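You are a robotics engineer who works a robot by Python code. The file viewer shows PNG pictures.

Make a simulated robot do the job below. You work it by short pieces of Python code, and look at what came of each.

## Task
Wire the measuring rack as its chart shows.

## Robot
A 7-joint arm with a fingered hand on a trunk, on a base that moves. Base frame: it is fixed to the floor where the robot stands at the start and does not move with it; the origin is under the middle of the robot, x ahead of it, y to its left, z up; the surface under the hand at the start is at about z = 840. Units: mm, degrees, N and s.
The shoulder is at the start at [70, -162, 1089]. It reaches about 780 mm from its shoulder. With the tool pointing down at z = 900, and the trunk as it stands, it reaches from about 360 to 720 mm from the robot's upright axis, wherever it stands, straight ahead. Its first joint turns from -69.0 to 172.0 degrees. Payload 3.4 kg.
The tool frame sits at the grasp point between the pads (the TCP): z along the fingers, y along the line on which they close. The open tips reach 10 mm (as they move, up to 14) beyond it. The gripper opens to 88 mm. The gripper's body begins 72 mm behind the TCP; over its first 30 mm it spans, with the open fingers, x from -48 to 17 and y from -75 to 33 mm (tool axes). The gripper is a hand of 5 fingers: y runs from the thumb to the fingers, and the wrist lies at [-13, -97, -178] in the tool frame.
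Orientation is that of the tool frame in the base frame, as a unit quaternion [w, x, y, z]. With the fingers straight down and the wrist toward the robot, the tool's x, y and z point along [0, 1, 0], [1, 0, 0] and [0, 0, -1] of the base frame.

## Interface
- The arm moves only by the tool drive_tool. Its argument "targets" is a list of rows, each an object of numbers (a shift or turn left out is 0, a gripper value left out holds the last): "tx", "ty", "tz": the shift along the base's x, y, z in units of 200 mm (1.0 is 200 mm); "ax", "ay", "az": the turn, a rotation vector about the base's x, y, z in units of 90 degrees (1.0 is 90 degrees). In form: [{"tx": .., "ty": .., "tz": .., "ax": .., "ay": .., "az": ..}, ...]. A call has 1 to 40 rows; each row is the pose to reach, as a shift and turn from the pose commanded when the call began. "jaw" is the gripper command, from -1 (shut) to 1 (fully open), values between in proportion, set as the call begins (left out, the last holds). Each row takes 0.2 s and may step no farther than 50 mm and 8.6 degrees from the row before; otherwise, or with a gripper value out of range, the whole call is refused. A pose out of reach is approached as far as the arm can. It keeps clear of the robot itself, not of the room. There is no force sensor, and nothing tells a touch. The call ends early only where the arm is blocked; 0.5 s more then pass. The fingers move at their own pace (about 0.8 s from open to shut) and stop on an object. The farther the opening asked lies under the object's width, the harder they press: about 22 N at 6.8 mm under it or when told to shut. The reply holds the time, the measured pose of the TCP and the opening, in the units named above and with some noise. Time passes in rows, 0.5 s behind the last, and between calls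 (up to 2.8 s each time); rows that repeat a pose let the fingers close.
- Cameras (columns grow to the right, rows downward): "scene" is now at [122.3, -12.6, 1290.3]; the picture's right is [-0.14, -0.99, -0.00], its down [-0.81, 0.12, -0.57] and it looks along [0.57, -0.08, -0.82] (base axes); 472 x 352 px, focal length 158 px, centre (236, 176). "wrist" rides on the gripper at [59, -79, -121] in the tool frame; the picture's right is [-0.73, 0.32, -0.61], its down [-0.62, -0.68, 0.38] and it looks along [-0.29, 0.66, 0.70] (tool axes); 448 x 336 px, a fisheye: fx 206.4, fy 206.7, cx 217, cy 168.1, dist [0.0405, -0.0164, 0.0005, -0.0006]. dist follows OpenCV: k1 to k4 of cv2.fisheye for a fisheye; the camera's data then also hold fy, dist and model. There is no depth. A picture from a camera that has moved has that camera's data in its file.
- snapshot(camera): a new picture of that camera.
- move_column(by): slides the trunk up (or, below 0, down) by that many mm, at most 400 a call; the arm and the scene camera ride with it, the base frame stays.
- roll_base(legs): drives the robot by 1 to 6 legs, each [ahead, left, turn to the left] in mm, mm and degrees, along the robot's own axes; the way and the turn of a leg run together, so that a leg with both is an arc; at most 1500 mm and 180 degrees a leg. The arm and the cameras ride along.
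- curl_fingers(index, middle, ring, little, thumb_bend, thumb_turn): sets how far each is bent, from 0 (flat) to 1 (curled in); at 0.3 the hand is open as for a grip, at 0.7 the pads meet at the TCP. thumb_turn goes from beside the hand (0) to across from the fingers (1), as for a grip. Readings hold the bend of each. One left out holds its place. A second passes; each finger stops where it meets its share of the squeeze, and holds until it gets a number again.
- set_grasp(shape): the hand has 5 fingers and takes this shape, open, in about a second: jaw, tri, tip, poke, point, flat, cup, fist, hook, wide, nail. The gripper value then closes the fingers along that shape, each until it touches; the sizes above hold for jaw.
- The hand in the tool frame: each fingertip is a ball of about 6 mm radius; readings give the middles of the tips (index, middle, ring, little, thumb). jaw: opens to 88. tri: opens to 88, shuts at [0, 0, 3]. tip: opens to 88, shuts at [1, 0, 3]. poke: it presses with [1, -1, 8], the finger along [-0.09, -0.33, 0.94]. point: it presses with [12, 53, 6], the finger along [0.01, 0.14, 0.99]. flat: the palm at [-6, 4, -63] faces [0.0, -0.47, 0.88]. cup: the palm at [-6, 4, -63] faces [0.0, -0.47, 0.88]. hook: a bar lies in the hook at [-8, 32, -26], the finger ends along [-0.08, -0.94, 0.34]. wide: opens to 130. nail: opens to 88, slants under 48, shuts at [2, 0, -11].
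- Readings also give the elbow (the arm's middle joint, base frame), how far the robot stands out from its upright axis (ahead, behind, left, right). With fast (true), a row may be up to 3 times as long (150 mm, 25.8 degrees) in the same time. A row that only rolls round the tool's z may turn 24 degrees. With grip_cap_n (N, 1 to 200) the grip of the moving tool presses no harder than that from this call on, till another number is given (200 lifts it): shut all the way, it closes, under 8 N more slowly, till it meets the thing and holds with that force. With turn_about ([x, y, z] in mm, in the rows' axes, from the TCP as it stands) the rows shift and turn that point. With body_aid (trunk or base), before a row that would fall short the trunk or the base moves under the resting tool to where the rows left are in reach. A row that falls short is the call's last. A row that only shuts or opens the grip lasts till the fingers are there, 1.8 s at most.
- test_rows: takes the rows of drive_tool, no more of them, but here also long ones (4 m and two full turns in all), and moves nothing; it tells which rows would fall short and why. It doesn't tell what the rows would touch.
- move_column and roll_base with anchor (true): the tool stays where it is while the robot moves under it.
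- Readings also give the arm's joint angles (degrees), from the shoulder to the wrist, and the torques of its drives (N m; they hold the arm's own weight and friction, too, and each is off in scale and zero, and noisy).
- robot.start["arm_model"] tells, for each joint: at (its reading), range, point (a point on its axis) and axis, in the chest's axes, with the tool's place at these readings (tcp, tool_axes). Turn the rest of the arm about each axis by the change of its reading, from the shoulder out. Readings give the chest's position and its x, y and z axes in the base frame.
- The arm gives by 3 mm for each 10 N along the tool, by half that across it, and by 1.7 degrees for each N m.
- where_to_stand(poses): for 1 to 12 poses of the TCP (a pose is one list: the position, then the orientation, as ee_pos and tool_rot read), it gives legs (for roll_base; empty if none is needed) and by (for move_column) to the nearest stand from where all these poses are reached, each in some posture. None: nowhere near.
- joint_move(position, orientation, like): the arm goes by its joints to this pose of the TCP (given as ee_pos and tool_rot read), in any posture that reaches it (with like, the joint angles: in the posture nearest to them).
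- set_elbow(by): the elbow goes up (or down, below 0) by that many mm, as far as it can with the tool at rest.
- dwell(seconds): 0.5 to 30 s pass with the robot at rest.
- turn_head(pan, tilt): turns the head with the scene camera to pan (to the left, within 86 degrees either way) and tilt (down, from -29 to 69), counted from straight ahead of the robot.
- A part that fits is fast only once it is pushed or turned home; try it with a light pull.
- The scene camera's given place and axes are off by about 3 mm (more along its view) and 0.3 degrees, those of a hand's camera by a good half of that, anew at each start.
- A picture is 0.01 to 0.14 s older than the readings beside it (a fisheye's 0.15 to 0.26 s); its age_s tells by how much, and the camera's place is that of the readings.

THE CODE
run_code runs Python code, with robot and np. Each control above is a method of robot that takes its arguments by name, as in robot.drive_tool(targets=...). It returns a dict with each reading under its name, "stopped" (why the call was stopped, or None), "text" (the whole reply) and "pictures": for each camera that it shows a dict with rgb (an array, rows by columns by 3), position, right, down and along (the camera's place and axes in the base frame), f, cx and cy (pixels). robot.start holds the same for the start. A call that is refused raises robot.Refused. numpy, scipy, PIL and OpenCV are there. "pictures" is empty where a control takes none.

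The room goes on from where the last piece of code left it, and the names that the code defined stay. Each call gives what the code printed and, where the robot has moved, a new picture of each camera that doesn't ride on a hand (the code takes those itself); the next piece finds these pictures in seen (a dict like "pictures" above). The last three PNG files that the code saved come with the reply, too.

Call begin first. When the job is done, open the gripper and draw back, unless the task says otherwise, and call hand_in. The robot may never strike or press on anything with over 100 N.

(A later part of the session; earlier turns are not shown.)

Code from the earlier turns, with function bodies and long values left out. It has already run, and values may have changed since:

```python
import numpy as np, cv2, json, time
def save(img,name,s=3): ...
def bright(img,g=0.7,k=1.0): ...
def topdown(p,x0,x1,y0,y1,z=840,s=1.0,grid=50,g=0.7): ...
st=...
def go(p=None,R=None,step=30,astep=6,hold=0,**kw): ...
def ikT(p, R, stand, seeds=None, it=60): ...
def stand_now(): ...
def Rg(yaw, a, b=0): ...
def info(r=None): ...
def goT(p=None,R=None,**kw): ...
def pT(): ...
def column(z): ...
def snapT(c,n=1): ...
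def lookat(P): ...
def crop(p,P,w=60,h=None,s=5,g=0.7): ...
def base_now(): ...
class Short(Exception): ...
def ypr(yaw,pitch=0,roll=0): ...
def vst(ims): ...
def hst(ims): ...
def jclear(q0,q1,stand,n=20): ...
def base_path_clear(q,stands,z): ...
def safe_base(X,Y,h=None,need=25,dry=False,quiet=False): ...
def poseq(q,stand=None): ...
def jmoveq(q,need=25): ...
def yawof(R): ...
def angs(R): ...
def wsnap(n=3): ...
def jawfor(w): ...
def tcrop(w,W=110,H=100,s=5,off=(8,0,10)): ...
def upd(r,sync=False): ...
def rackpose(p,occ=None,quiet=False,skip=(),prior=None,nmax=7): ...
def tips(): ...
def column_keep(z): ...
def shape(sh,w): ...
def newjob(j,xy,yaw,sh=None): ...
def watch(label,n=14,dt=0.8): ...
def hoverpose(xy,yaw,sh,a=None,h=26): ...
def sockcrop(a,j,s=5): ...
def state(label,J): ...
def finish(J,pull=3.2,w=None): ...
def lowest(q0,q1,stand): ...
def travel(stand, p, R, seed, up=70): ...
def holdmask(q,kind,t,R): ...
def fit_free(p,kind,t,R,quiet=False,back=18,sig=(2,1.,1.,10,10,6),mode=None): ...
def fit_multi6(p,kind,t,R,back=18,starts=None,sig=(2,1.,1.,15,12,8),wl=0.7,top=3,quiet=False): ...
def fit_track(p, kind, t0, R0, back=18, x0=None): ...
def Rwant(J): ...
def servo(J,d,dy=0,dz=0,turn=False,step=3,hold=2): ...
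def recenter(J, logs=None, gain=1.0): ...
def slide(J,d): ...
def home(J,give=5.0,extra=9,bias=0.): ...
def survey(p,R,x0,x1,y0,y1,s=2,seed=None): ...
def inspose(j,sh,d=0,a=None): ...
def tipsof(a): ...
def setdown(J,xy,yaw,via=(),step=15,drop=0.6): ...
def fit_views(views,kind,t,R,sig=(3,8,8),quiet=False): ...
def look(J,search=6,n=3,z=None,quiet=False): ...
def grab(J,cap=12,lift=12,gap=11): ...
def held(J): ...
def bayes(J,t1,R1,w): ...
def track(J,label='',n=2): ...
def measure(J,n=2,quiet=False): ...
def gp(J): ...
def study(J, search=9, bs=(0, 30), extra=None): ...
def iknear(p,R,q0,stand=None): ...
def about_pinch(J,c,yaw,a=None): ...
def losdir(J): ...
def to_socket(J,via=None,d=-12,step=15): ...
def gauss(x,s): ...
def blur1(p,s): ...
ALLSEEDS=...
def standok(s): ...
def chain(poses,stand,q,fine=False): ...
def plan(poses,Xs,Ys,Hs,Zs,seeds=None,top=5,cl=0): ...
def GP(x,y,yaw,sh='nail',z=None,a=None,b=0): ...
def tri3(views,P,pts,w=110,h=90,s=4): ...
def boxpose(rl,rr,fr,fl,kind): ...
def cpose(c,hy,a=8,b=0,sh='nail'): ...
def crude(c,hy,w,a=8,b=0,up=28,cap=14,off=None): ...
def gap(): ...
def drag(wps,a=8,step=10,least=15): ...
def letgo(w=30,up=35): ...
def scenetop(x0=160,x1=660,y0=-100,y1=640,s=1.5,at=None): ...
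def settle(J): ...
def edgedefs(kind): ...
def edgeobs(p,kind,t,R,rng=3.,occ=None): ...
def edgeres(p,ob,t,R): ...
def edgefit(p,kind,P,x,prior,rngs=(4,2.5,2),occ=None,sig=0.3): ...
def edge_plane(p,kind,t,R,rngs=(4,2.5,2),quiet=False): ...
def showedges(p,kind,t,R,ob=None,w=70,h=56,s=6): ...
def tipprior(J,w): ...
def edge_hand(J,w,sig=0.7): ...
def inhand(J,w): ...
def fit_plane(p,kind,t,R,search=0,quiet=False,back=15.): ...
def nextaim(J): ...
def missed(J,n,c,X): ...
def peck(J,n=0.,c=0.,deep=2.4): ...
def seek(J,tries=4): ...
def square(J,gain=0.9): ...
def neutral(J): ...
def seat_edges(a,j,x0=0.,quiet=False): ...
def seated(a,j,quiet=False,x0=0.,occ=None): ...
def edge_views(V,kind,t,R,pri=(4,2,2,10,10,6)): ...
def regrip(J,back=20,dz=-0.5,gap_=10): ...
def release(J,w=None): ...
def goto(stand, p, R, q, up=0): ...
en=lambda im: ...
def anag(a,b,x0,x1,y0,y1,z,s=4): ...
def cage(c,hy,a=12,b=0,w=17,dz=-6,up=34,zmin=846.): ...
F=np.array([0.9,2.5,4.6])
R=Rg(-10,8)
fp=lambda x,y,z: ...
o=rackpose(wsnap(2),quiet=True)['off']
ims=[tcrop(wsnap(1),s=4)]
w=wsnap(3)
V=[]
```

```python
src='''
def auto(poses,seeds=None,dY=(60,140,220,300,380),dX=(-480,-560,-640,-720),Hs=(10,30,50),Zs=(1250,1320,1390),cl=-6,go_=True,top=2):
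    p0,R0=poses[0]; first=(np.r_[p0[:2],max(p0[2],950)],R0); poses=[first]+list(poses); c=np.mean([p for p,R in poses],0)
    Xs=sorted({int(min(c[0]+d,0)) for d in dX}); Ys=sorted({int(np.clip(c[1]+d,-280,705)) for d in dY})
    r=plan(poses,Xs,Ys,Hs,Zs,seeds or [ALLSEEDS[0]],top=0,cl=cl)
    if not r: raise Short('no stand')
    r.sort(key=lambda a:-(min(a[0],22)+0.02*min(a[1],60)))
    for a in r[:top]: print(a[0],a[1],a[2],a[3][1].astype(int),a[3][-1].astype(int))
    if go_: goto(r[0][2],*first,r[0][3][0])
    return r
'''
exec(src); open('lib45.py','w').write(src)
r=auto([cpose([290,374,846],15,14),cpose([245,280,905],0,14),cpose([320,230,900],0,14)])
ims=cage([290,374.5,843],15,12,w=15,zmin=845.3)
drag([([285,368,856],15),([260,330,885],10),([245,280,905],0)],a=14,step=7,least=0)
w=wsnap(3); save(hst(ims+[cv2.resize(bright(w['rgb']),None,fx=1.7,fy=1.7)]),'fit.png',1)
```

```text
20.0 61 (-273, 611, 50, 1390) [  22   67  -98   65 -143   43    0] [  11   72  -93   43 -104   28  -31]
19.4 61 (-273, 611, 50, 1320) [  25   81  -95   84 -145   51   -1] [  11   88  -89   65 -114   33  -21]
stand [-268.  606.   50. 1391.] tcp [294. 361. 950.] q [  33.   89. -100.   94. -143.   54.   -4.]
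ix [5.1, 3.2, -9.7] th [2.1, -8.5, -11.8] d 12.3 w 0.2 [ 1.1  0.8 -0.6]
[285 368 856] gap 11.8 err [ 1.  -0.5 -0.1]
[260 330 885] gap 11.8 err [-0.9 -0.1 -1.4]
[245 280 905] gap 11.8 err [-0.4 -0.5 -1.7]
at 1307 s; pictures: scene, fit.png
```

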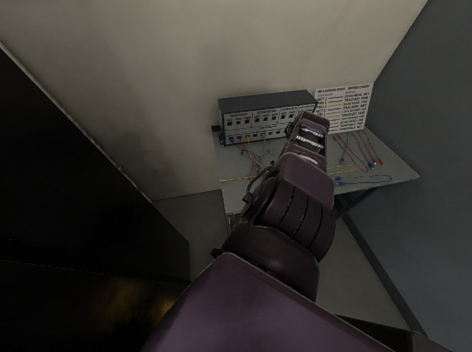

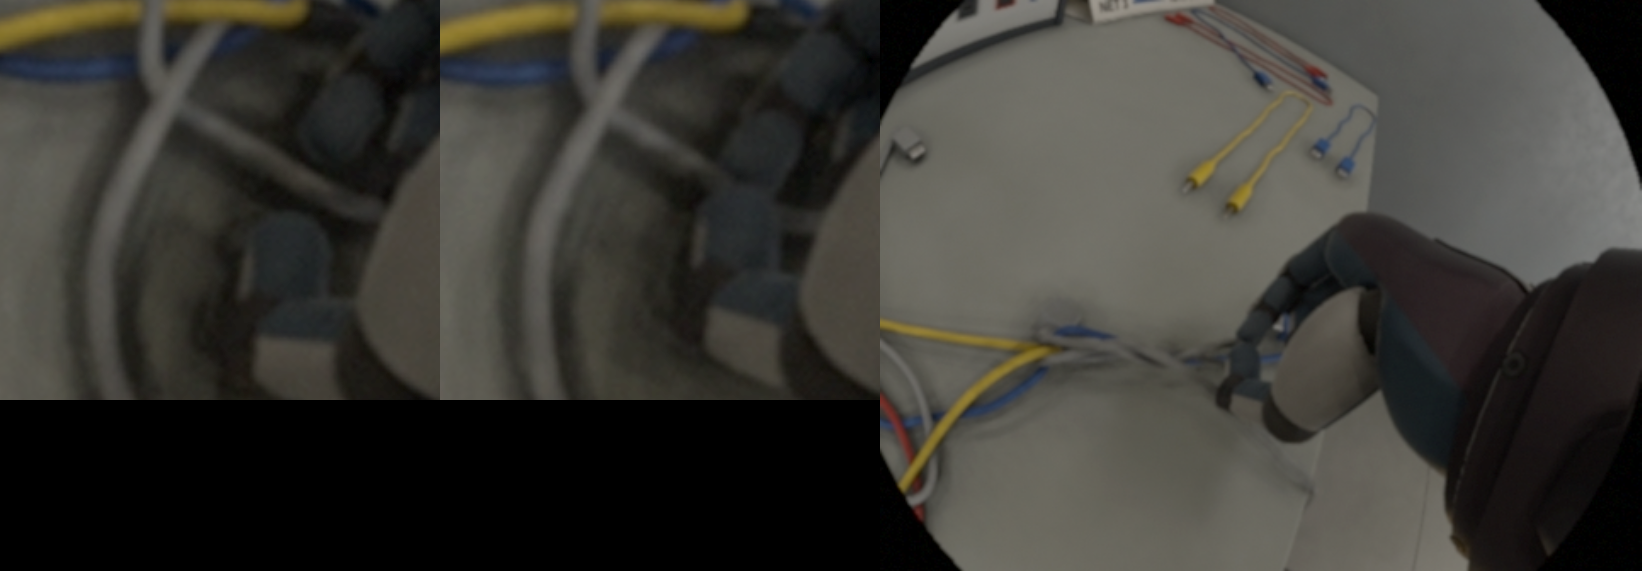

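```python
ims=[en(crop(w,np.array([295,320,870.]),170,130,4,0.7))]
for c in ([255,265,945],[270,240,975]):
    drag([(c,0)],a=14,step=7,least=0); go(hold=2,quiet=True,free=False)
    w=wsnap(4); ims.append(en(crop(w,np.array([295,300,890.]),170,130,4,0.7)))
save(vst([hst(ims[:2]),hst([ims[2],crop(snapT('scene',4),np.array([300,300,880.]),113,86,6)])]),'crop.png',1)
```

```text
[255 265 945] gap 11.8 err [-0.2  0.8  0.6]
[270 240 975] gap 11.8 err [-0.5  0.   0.8]
at 1320 s; pictures: scene, crop.png
```

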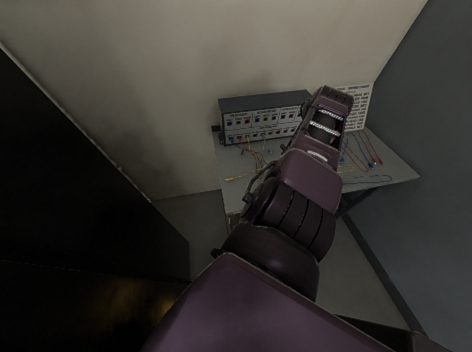

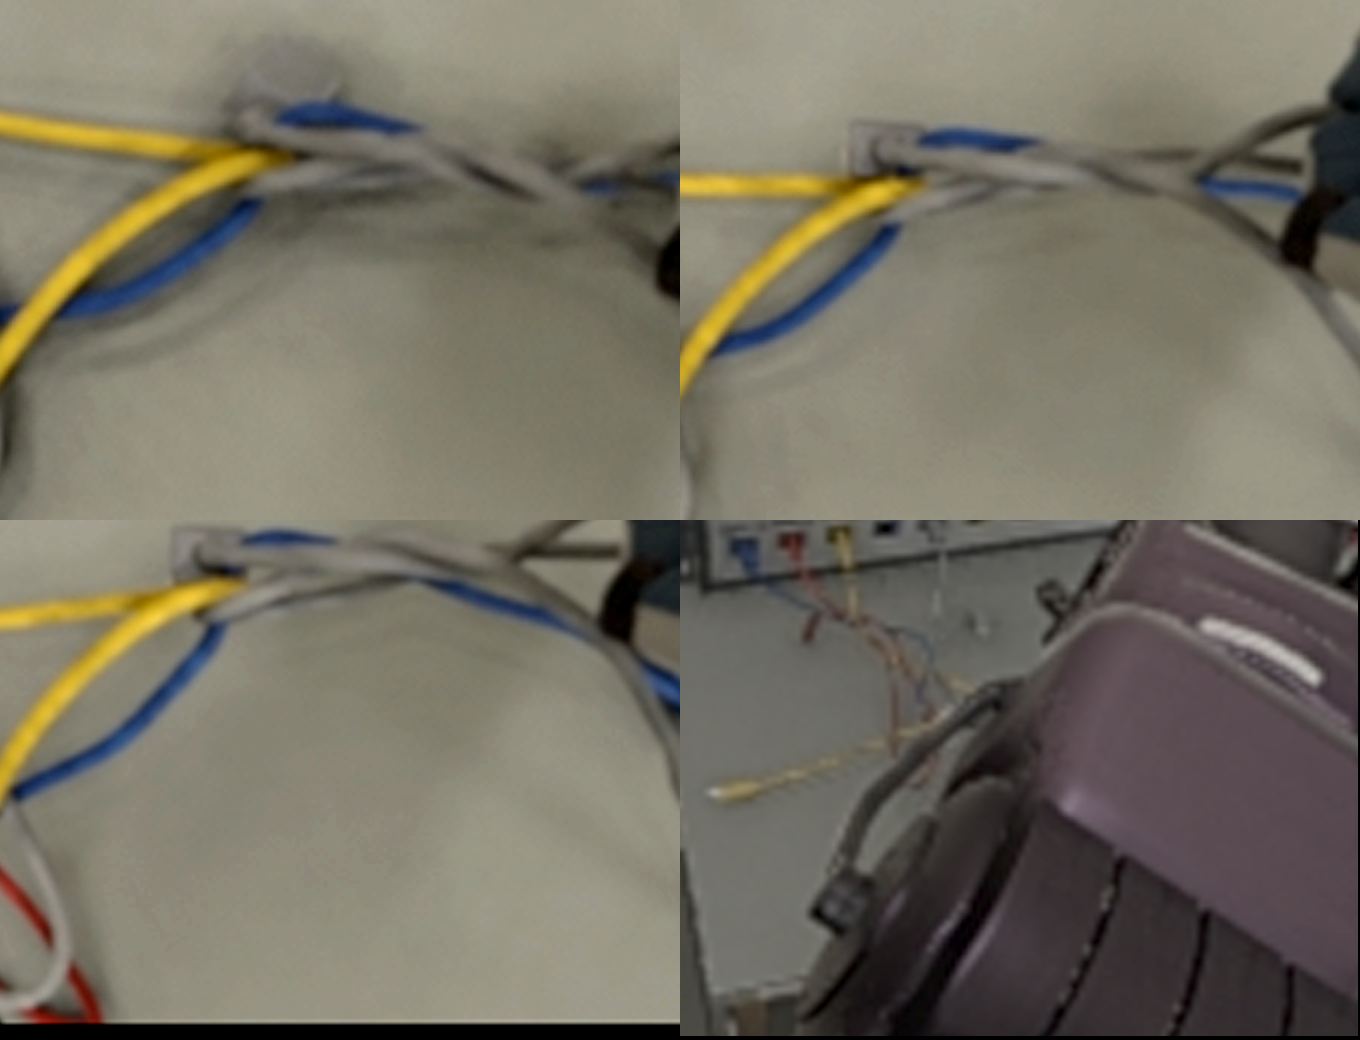

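```python
ims=[]; print(st.last['joint torques'])
for c in ([245,200,950],[215,150,940]):
    try: drag([(c,-5)],a=14,step=7,least=0)
    except Short as e: print(e); break
    go(hold=2,quiet=True,free=False); print(st.last['joint torques'])
    w=wsnap(4); ims.append(cv2.resize(bright(w['rgb']),None,fx=1.7,fy=1.7))
save(hst(ims),'wrist.png',1); save(crop(snapT('scene',5),np.array([400,400,860.]),113,86,8),'crop.png',1)
```

```text
[0.44, 10.88, -0.27, -1.54, 0.02, 0.57, 0.08]
[245 200 950] gap 10.8 err [-0.4 -0.2  0.2]
[-0.51, 11.46, -1.83, -1.65, 0.17, 0.74, 0.07]
[215 150 940] gap 11.7 err [1.4 0.6 0.5]
[-2.55, 11.2, -2.81, -1.3, 0.21, 0.75, 0.01]
at 1330 s; pictures: scene, wrist.png, crop.png
```

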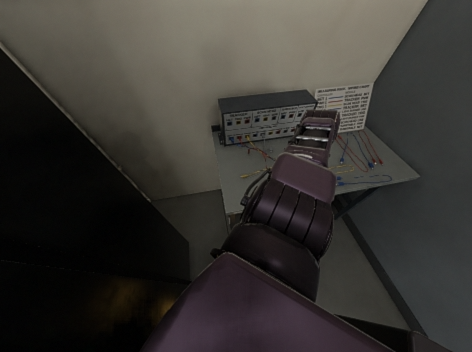

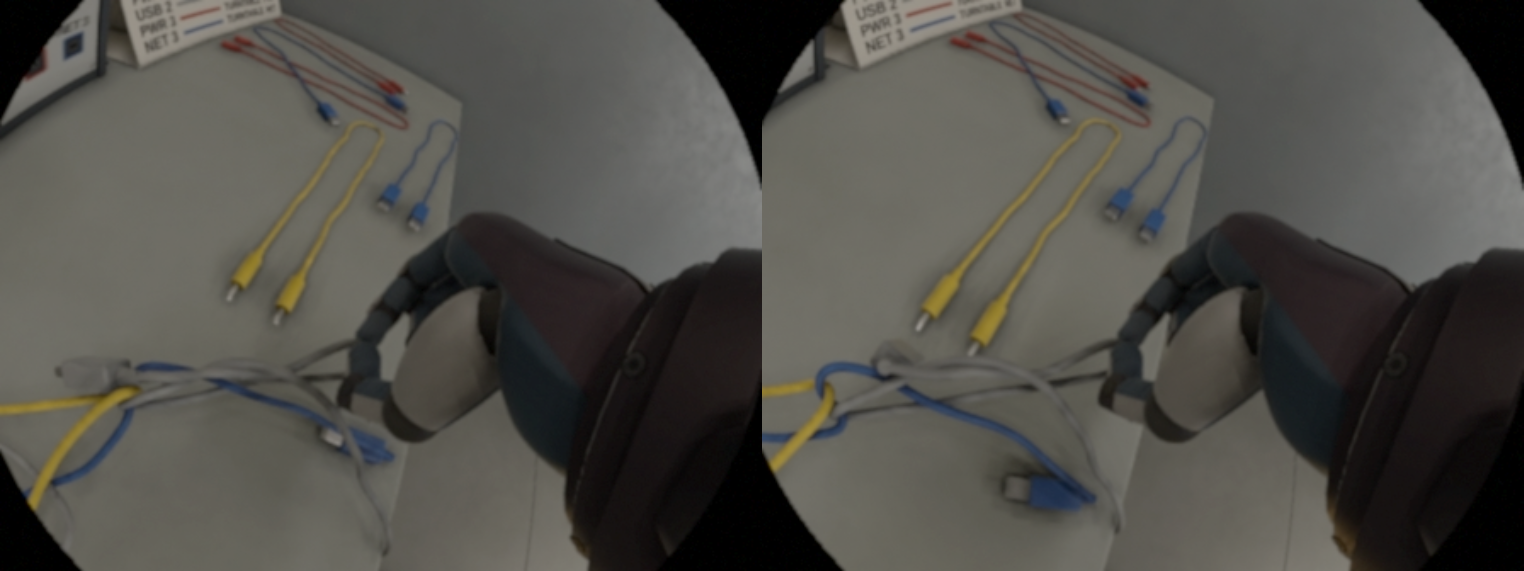

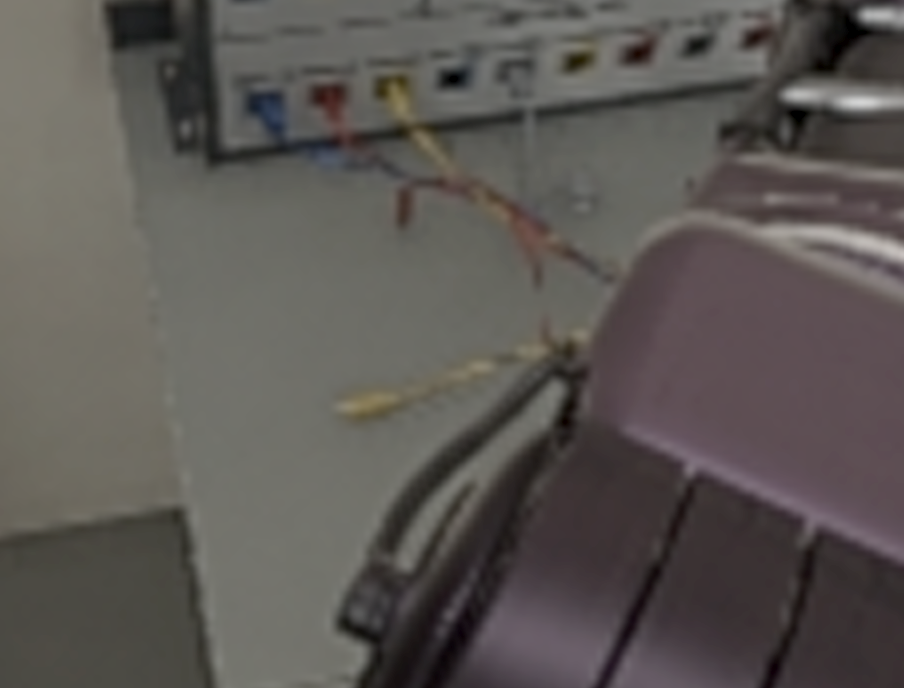

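```python
ims=[]
for c in ([235,170,1010],[255,195,1065]):
    try: drag([(c,-5)],a=14,step=7,least=0)
    except Short as e: print(e); break
    go(hold=2,quiet=True,free=False); print(st.last['joint torques'])
    w=wsnap(4); ims.append(en(cv2.resize(bright(w['rgb'])[110:330,20:260],None,fx=3.2,fy=3.2,interpolation=cv2.INTER_CUBIC)))
save(hst(ims),'wrist.png',1)
```

```text
[ 235  170 1010] gap 10.9 err [-1.  -0.5 -0.7]
[-0.81, 11.17, -1.39, -2.01, 0.11, 0.59, 0.07]
[ 255  195 1065] gap 11.4 err [-0.7 -1.7 -0.2]
[-0.1, 11.31, -0.73, -2.0, -0.15, 0.5, 0.02]
at 1337 s; pictures: scene, wrist.png
```

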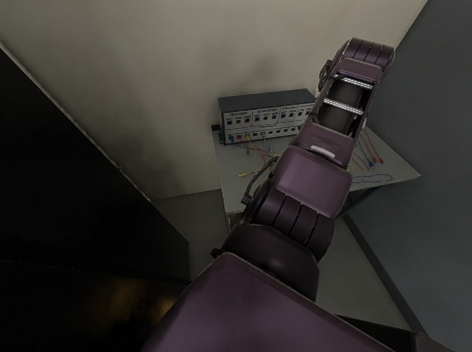

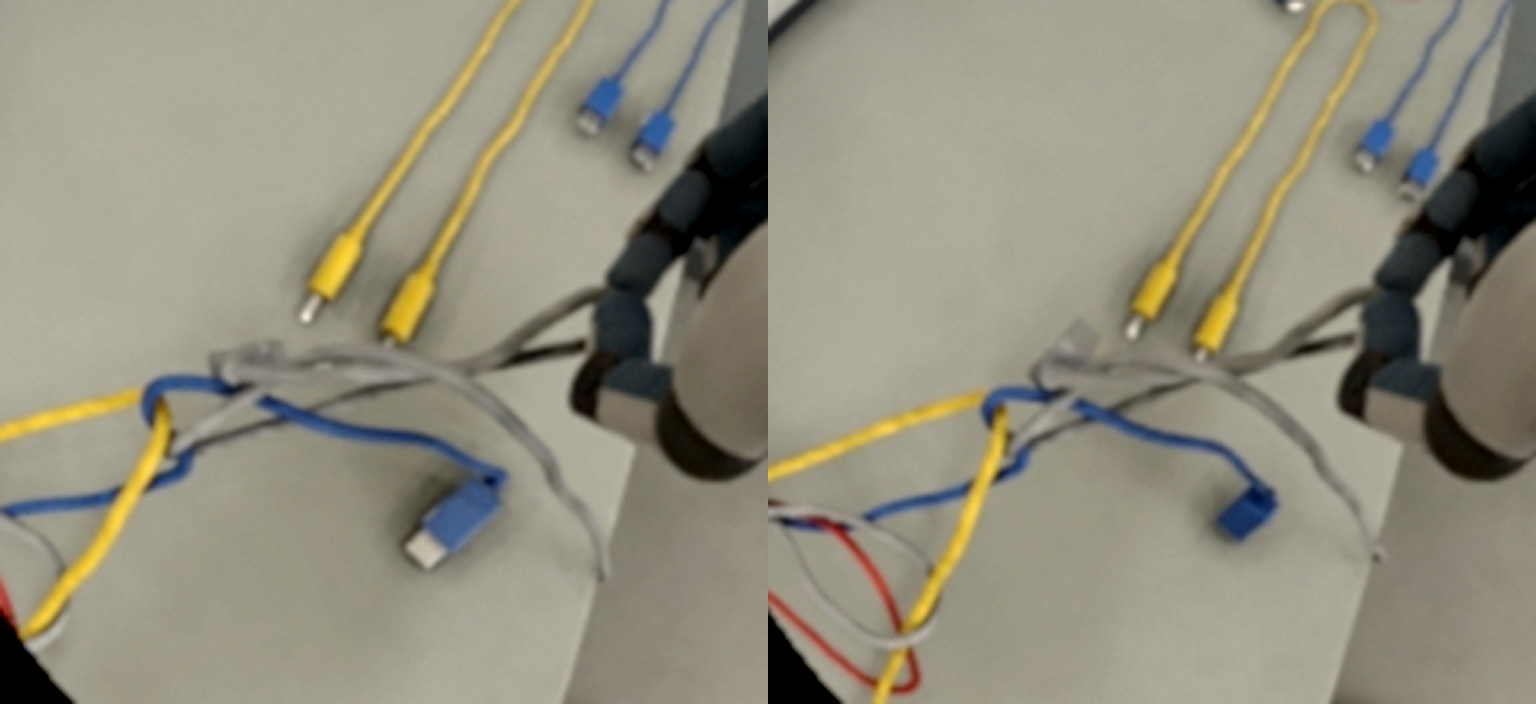

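```python
drag([([300,170,980],-5),([365,135,900],-5),([385,120,848],-5)],a=14,step=12,least=0)
go(hold=4,jaw=jawfor(56),quiet=True,free=False); goT(pT()+[0,0,70],step=10,quiet=True,free=False); shape('nail',17)
V=[]
for pr in (GP(300,210,-5,z=975,a=18,b=20),GP(215,270,-5,z=965,a=18,b=5)):
    try: goT(*pr,step=20,hold=3,quiet=True)
    except Short as e: print(e)
    V.append(rackpose(wsnap(4),quiet=True))
save(hst([en(topdown(v,150,480,80,460,z=848,s=2.2,grid=50)) for v in V]),'top.png',1)
```

```text
[300 170 980] gap 11.9 err [-0.4 -0.4 -0. ]
Traceback (most recent call last):
  File "code212", line 1, in <module>
    drag([([300,170,980],-5),([365,135,900],-5),([385,120,848],-5)],a=14,step=12,least=0)
    ~~~~^^^^^^^^^^^^^^^^^^^^^^^^^^^^^^^^^^^^^^^^^^^^^^^^^^^^^^^^^^^^^^^^^^^^^^^^^^^^^^^^^
Short: PRETEST would fall short: row 6, 7, 8, 9, 10 (row 6: the arm is stretched; short by 7.0 mm and 0.0 degrees; the last pose is in reach with the trunk moved by -150.0 mm; with body_aid the robot looks for a place from which the rows are in reach)
at 1340 s; pictures: scene
```

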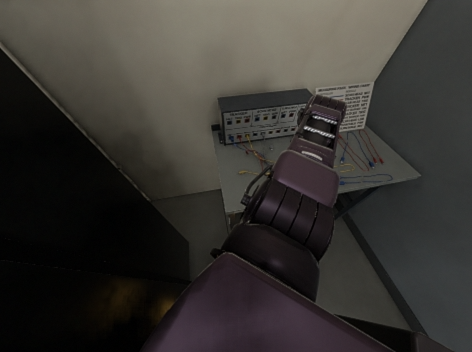

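```python
b=base_now(); safe_base(b[0]+70,b[1]-40,quiet=True,need=15); upd(robot.move_column(by=-90),True); print(pT())
drag([([382,125,848],-5)],a=14,step=10,least=0)
go(hold=4,jaw=jawfor(56),quiet=True,free=False); goT(pT()+[0,0,70],step=10,quiet=True,free=False); shape('nail',17)
V=[]
for pr in (GP(300,210,-5,z=975,a=18,b=20),GP(215,270,-5,z=965,a=18,b=5)):
    try: goT(*pr,step=20,hold=3,quiet=True)
    except Short as e: print(e)
    V.append(rackpose(wsnap(4),quiet=True))
save(hst([en(topdown(v,150,480,80,460,z=848,s=2.2,grid=50)) for v in V]),'top.png',1)
```

```text
[367.71 126.6  879.6 ]
[382 125 848] gap 12.2 err [-1.5  0.3  2.1]
at 1358 s; pictures: scene, top.png
```

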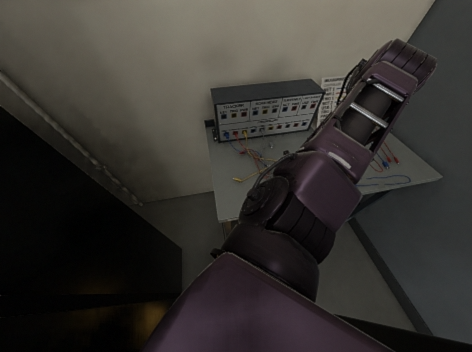

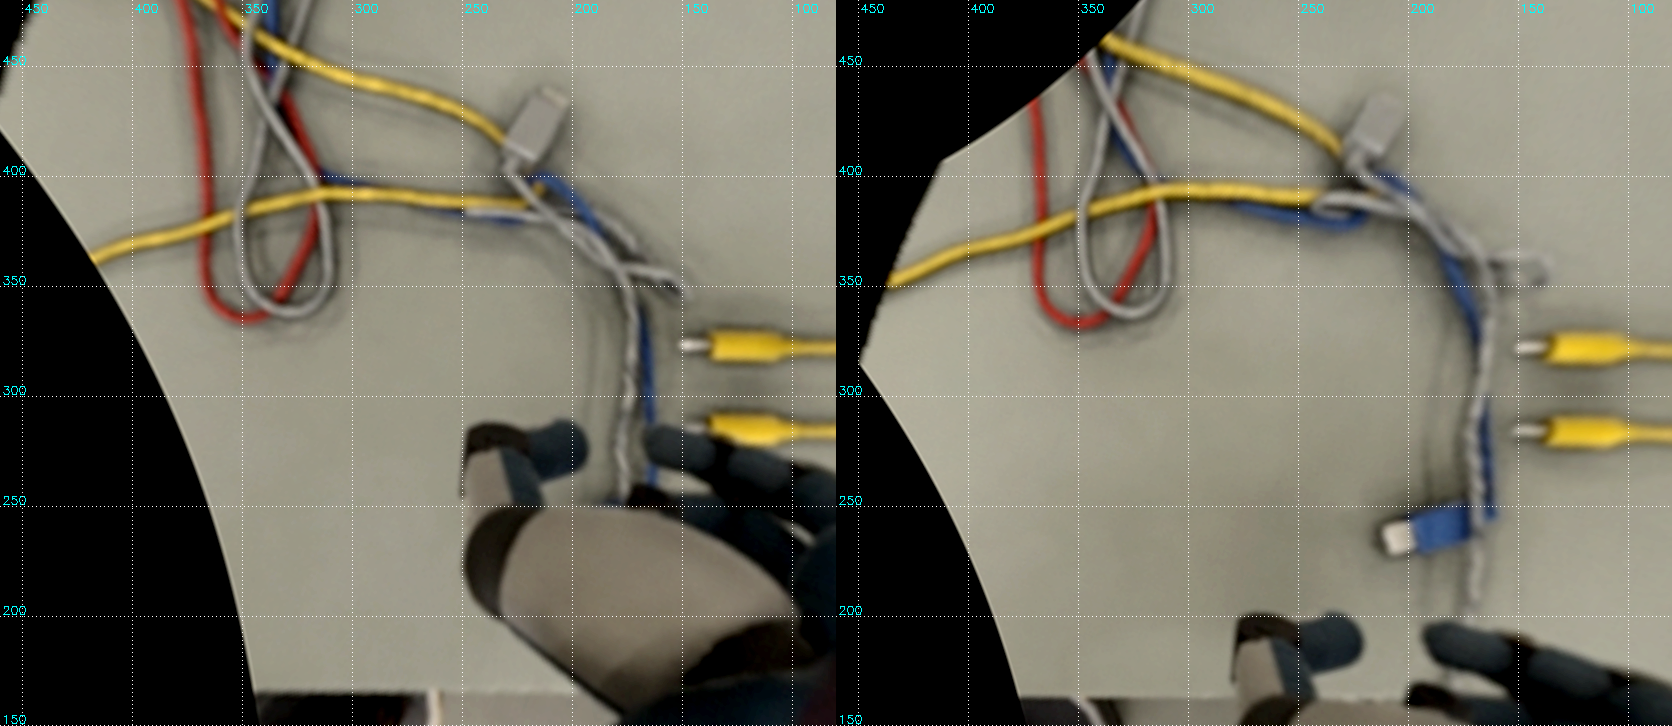

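```python
V=[]
for pr in (GP(330,150,-5,z=905,a=18,b=25),GP(330,175,-5,z=900,a=22,b=-8),GP(170,150,-10,z=960,a=18,b=5)):
    try: goT(*pr,step=20,hold=3,quiet=True)
    except Short as e: print(e)
    V.append(rackpose(wsnap(4),quiet=True))
print([v['position'].round() for v in V])
save(hst([en(topdown(v,320,450,120,270,z=855,s=5.5,grid=20)) for v in V[:2]]),'top.png',1); save(bright(V[2]['rgb']),'wrist.png',2)
```

```text
[array([ 350.,  164., 1048.]), array([ 350.,  267., 1011.]), array([ 199.,  211., 1087.])]
at 1365 s; pictures: scene, top.png, wrist.png
```

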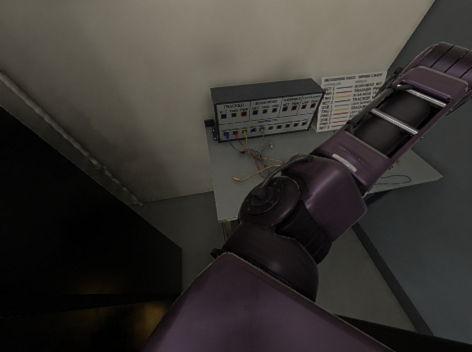

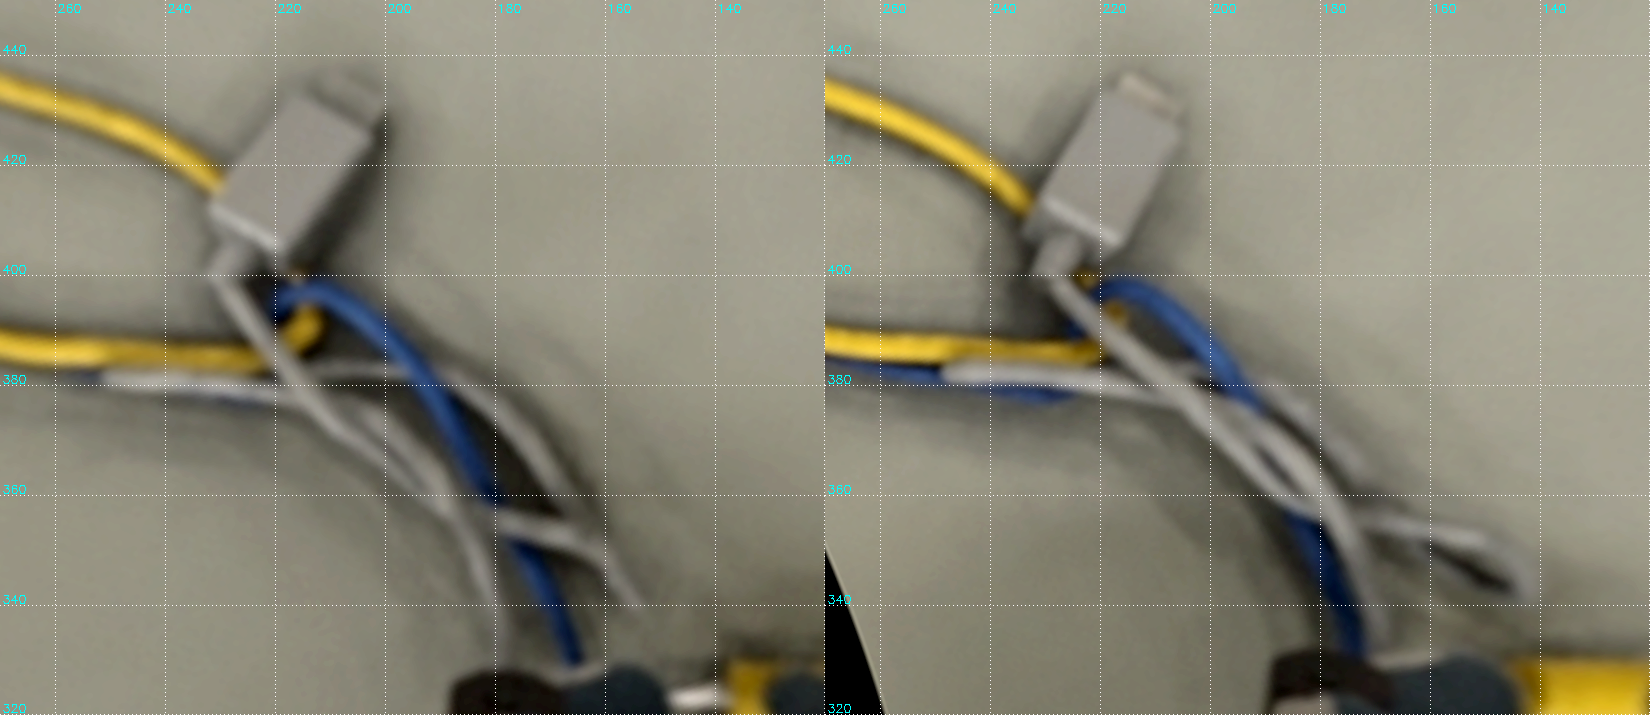

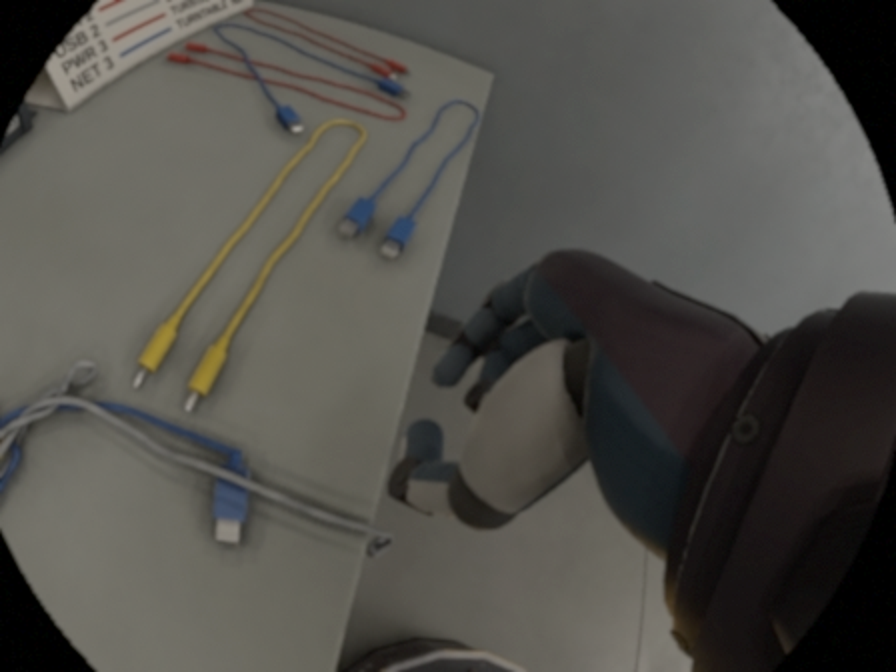

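```python
t,R,x=edge_views(V[:2],'usb',np.array([429,211,848.]),ypr(-33,-10)); print(t.round(1),angs(R).round(1))
i0=hst([showedges(a,'usb',t,R,o,70,56,5) for a,o in zip(V,st.obs)])
c=t+R@[-13,0,0]; c[2]=max(c[2],846.5)+0.5; yw=yawof(R)
r=auto([cpose(c,yw,14),cpose([390,250,915],-10,14),cpose([290,270,850],30,14)])
ims=crude(c,yw,26,a=14)
drag([(c+[-4,4,35],yw),([380,260,915],-10),([320,280,890],20),([285,265,848],35)],a=14,step=10)
letgo(30,60); w=wsnap(3)
save(vst([hst([i0]+ims),cv2.resize(bright(w['rgb']),None,fx=2,fy=2)]),'fit.png',1)
```

```text
[430.3 211.7 844.5] [-30.  -16.5   3.7]
2.6 64 (-100, 375, 50, 1390) [  39   58 -106   61 -102   63   11] [  36   56 -124  102 -161   78   30]
1.1 64 (-100, 295, 50, 1390) [  48   49 -114   58  -96   67   15] [  49   44 -132  100 -148   80   33]
stand [-100.  375.   50. 1390.] tcp [418. 211. 951.] q [  54.   78. -107.   90. -107.   77.   18.]
off [-0.5 -0.6 -0.6] ix [4.8, 9.7, -10.4] th [1.6, -15.7, -11.3] d 25.6 w 10.5
[415. 222. 884.] gap 24.2 err [ 1.   1.9 -1.4]
[380 260 915] gap 24.2 err [-0.8  2.8 -1.6]
[320 280 890] gap 24.2 err [-1.3  3.3 -1.5]
[285 265 848] gap 24.2 err [-0.1  1.5 -1.9]
Traceback (most recent call last):
  File "code215", line 7, in <module>
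    letgo(30,60); w=wsnap(3)
    ~~~~~^^^^^^^
Short: PRETEST would fall short: row 6 (row 6: joint 3, 5, 6 at its end (1 is at the shoulder); short by 11.0 mm and 1.0 degrees; another posture of the arm reaches the last pose; with body_aid the robot looks for a place from which the rows are in reach)
at 1391 s; pictures: scene
```

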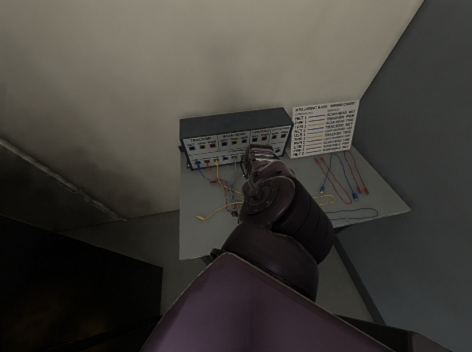

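```python
src='''
def rise(dz=50):
    try: goT(pT()+[0,0,dz],step=12,hold=1,quiet=True,free=False)
    except Short:
        d=min(dz,1445-st.last['chest position'][2]); upd(robot.move_column(by=float(d)),True)
def letgo(w=30,up=35):
    go(hold=4,jaw=jawfor(w),quiet=True,free=False); rise(up)
def goto(stand,p,R,q,up=0):
    if pT()[2]<950:
        if pT()[0]>545: goT([540,pT()[1],max(pT()[2],930)],quiet=True,step=25)
        if pT()[2]<949: rise(950-pT()[2])
    p=np.array(p,float); p[2]=max(p[2],950)+up
    q1,e1=ikT(p,R,stand,[np.array(q,float)])[:2]; q2,e,m=iknear(p,R,q,stand)
    if e<1.5 and m>6: q1=q2
    elif e1>1.5: raise Short('no ik')
    import io,contextlib
    with contextlib.redirect_stdout(io.StringIO()):
        s=stand_now(); low=min(lowest(st.q,q1,s),poseq(q1)[0][2]); zc=float(np.clip(max(s[3]+(1010-low),stand[3]+70),s[3],1445))
        if zc>s[3]+5: upd(robot.move_column(by=zc-s[3]),True)
        s=stand_now(); ok=jclear(st.q,q1,s)[0][0]>30 and base_path_clear(q1,[s[:3],[stand[0],stand[1],s[2]],stand[:3]],s[3])[0]>15
        if ok: jmoveq(q1); safe_base(*stand[:3],quiet=True,need=15)
        else: safe_base(*stand[:3],quiet=True,need=15); jmoveq(q1)
        column(stand[3])
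    print('stand',stand_now().round(),'tcp',pT().round(),'q',st.q.round())
'''
exec(src); open('lib46.py','w').write(src)
rise(55); b=base_now(); safe_base(b[0]-90,b[1]-40,quiet=True,need=15)
w=rackpose(wsnap(4),quiet=True); print(pT())
save(en(topdown(w,190,470,100,420,z=852,s=3.2,grid=50)),'top.png',1)
```

```text
[197.26 222.63 892.2 ]
at 1394 s; pictures: scene, top.png
```

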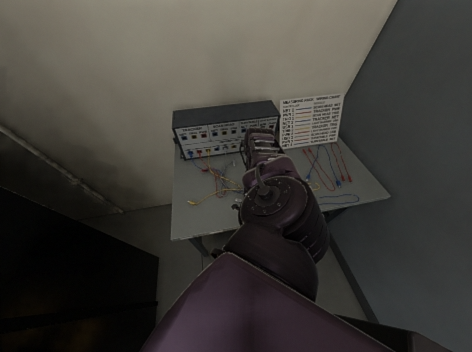

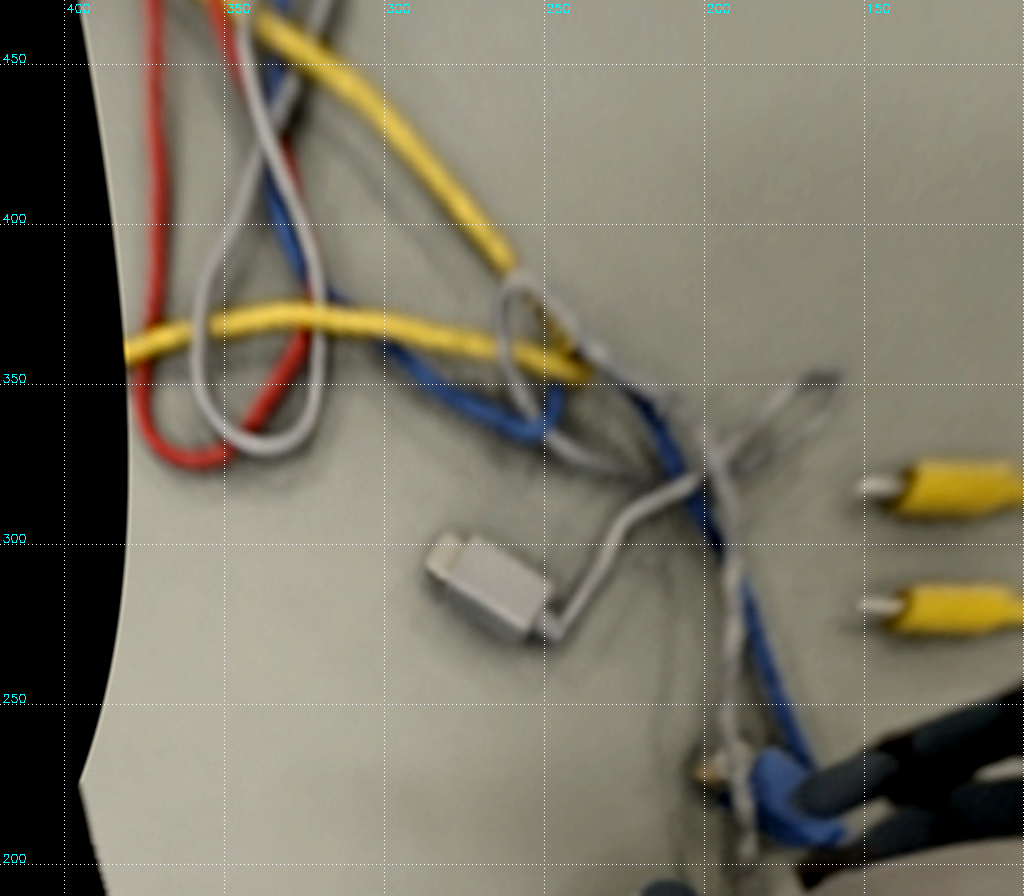

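```python
r=auto([cpose([265,192,855],0,14),cpose([280,280,990],0,14),cpose([240,420,900],0,14)])
V=[]
for pr in (GP(215,170,0,z=915,a=18,b=25),GP(215,180,0,z=910,a=22,b=-5)):
    try: goT(*pr,step=20,hold=3,quiet=True)
    except Short as e: print(e)
    V.append(rackpose(wsnap(3),quiet=True))
print([v['position'].round() for v in V])
save(hst([en(topdown(v,220,340,150,240,z=855,s=6,grid=10)) for v in V]),'top.png',1)
```

```text
11.1 70 (-297, 567, 50, 1390) [   9   64  -97   38 -106   25  -23] [  32   71  -92   86 -133   70    5]
9.0 70 (-217, 647, 50, 1250) [  41   98 -138   81 -152   23   21] [  23  103  -89  125 -139   71   16]
stand [-292.  563.   50. 1389.] tcp [266. 182. 950.] q [  29.   90. -111.   74. -125.   33.   -6.]
[array([ 232.,  187., 1056.]), array([ 227.,  266., 1027.])]
at 1408 s; pictures: scene, top.png
```

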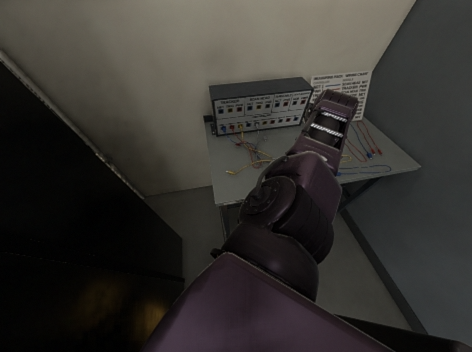

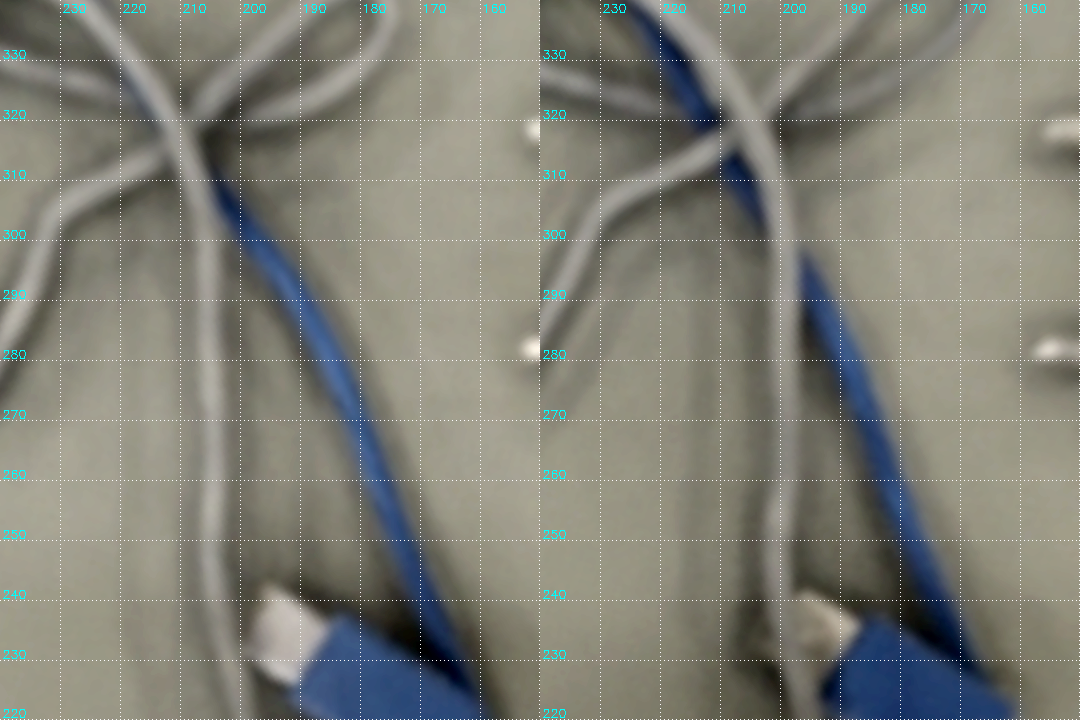

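```python
ims=cage([263,203.4,867],0,14,dz=-3.5)
drag([([275,210,920],0),([290,260,1000],0),([275,340,1010],0)],a=14,step=12,least=0)
w=wsnap(3); save(hst(ims+[cv2.resize(bright(w['rgb']),None,fx=1.7,fy=1.7)]),'fit.png',1)
```

```text
ix [3.6, 0.2, -11.9] th [1.1, -3.8, -12.4] d 4.7 w 0.0 [ 0.2 -1.  -1. ]
[275 210 920] gap 4.7 err [ 0.  -1.4  0.4]
[ 290  260 1000] gap 4.7 err [-1.4 -1.6  1.9]
[ 275  340 1010] gap 4.4 err [ 0.7 -1.3  2. ]
at 1424 s; pictures: scene, fit.png
```

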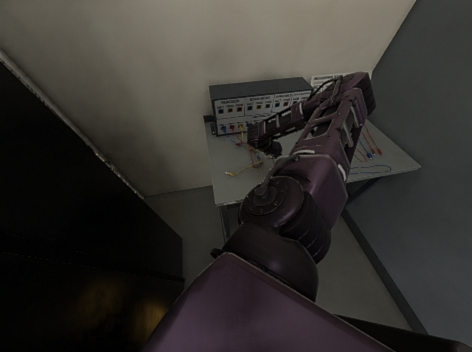

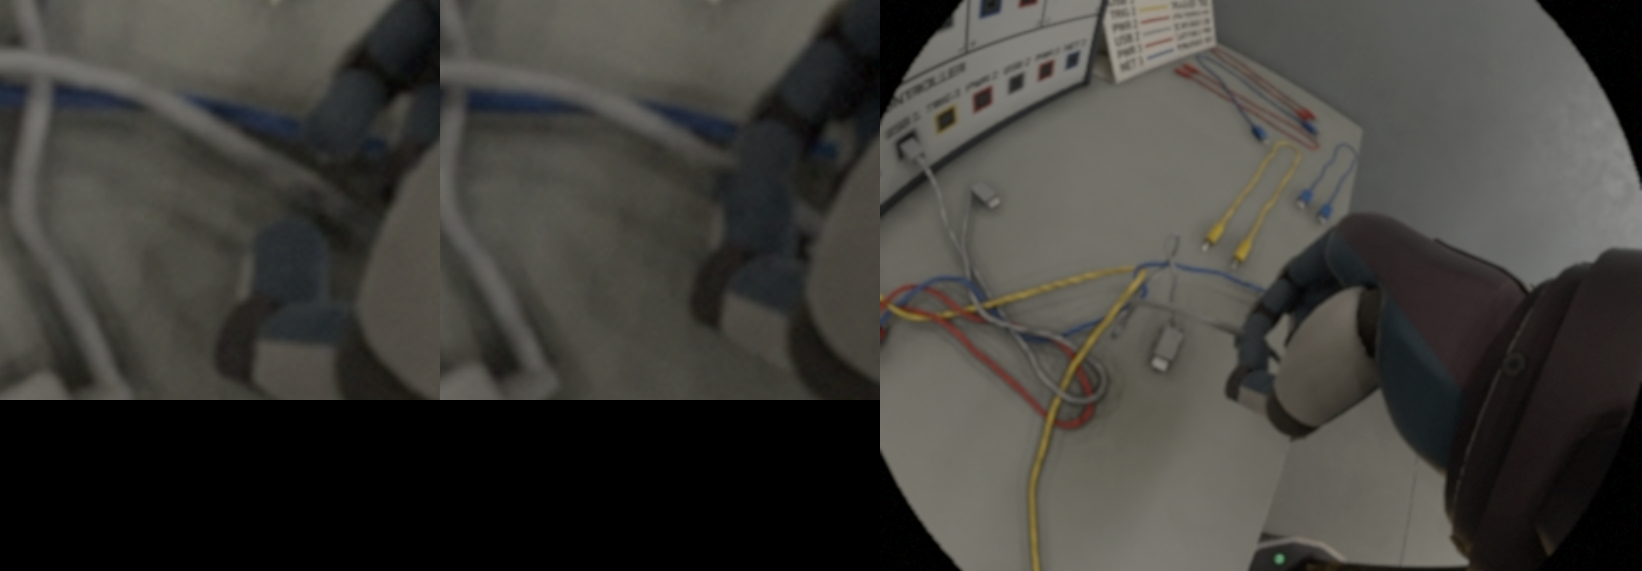

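```python
b=base_now(); safe_base(b[0]-20,b[1]+100,quiet=True,need=15); print(pT())
try: drag([([255,470,930],0),([245,500,852],0)],a=14,step=12,least=0)
except Short as e: print(e)
go(hold=4,jaw=jawfor(60),quiet=True,free=False); goT(pT()+[0,10,6],step=6,quiet=True,free=False); rise(80); shape('nail',20)
try: goT(*GP(215,330,0,z=985,a=18,b=12),step=25,hold=2,quiet=True)
except Short as e: print(e)
w=wsnap(3); save(en(topdown(w,160,480,100,600,z=848,s=2.4,grid=50)),'top.png',1)
```

```text
[ 255.09  436.25 1000.2 ]
[255 470 930] gap 4.4 err [-0.4 -2.9  0.8]
[245 500 852] gap 4.4 err [ 0.3 -2.4 -0.8]
at 1443 s; pictures: scene, top.png
```

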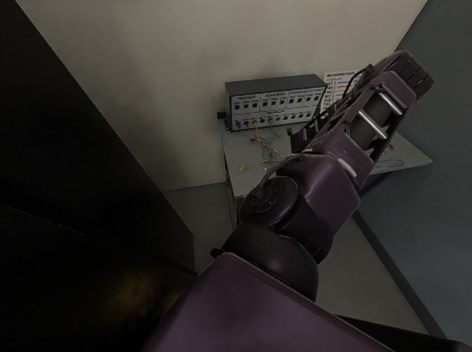

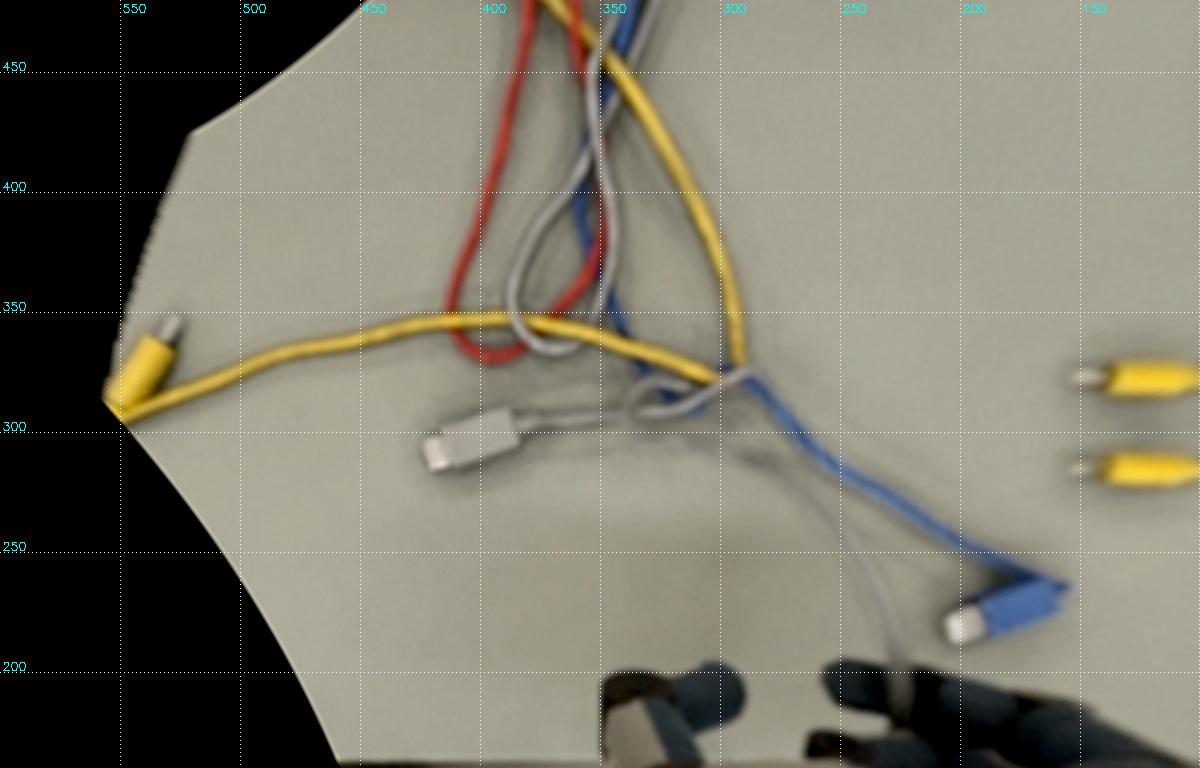

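```python
print(tips(),st.last['fingertips'],pT())
lookat(pT()); s=snapT('scene',4); w=wsnap(4)
save(hst([en(cv2.resize(bright(w['rgb'],0.6),None,fx=2,fy=2,interpolation=cv2.INTER_CUBIC)),crop(s,pT()+[0,0,-30],110,110,6)]),'wrist.png',1)
```

```text
ix [2.1, 15.4, -9.7] th [2.2, -17.0, -12.1] d 32.5 w 20.3 [[2.1, 15.4, -9.7], [-7.1, -3.0, -39.7], [-21.1, -5.7, -47.0], [-30.1, -6.8, -52.3], [2.2, -17.0, -12.1]] [216.21 327.94 973.64]
at 1448 s; pictures: scene, wrist.png
```

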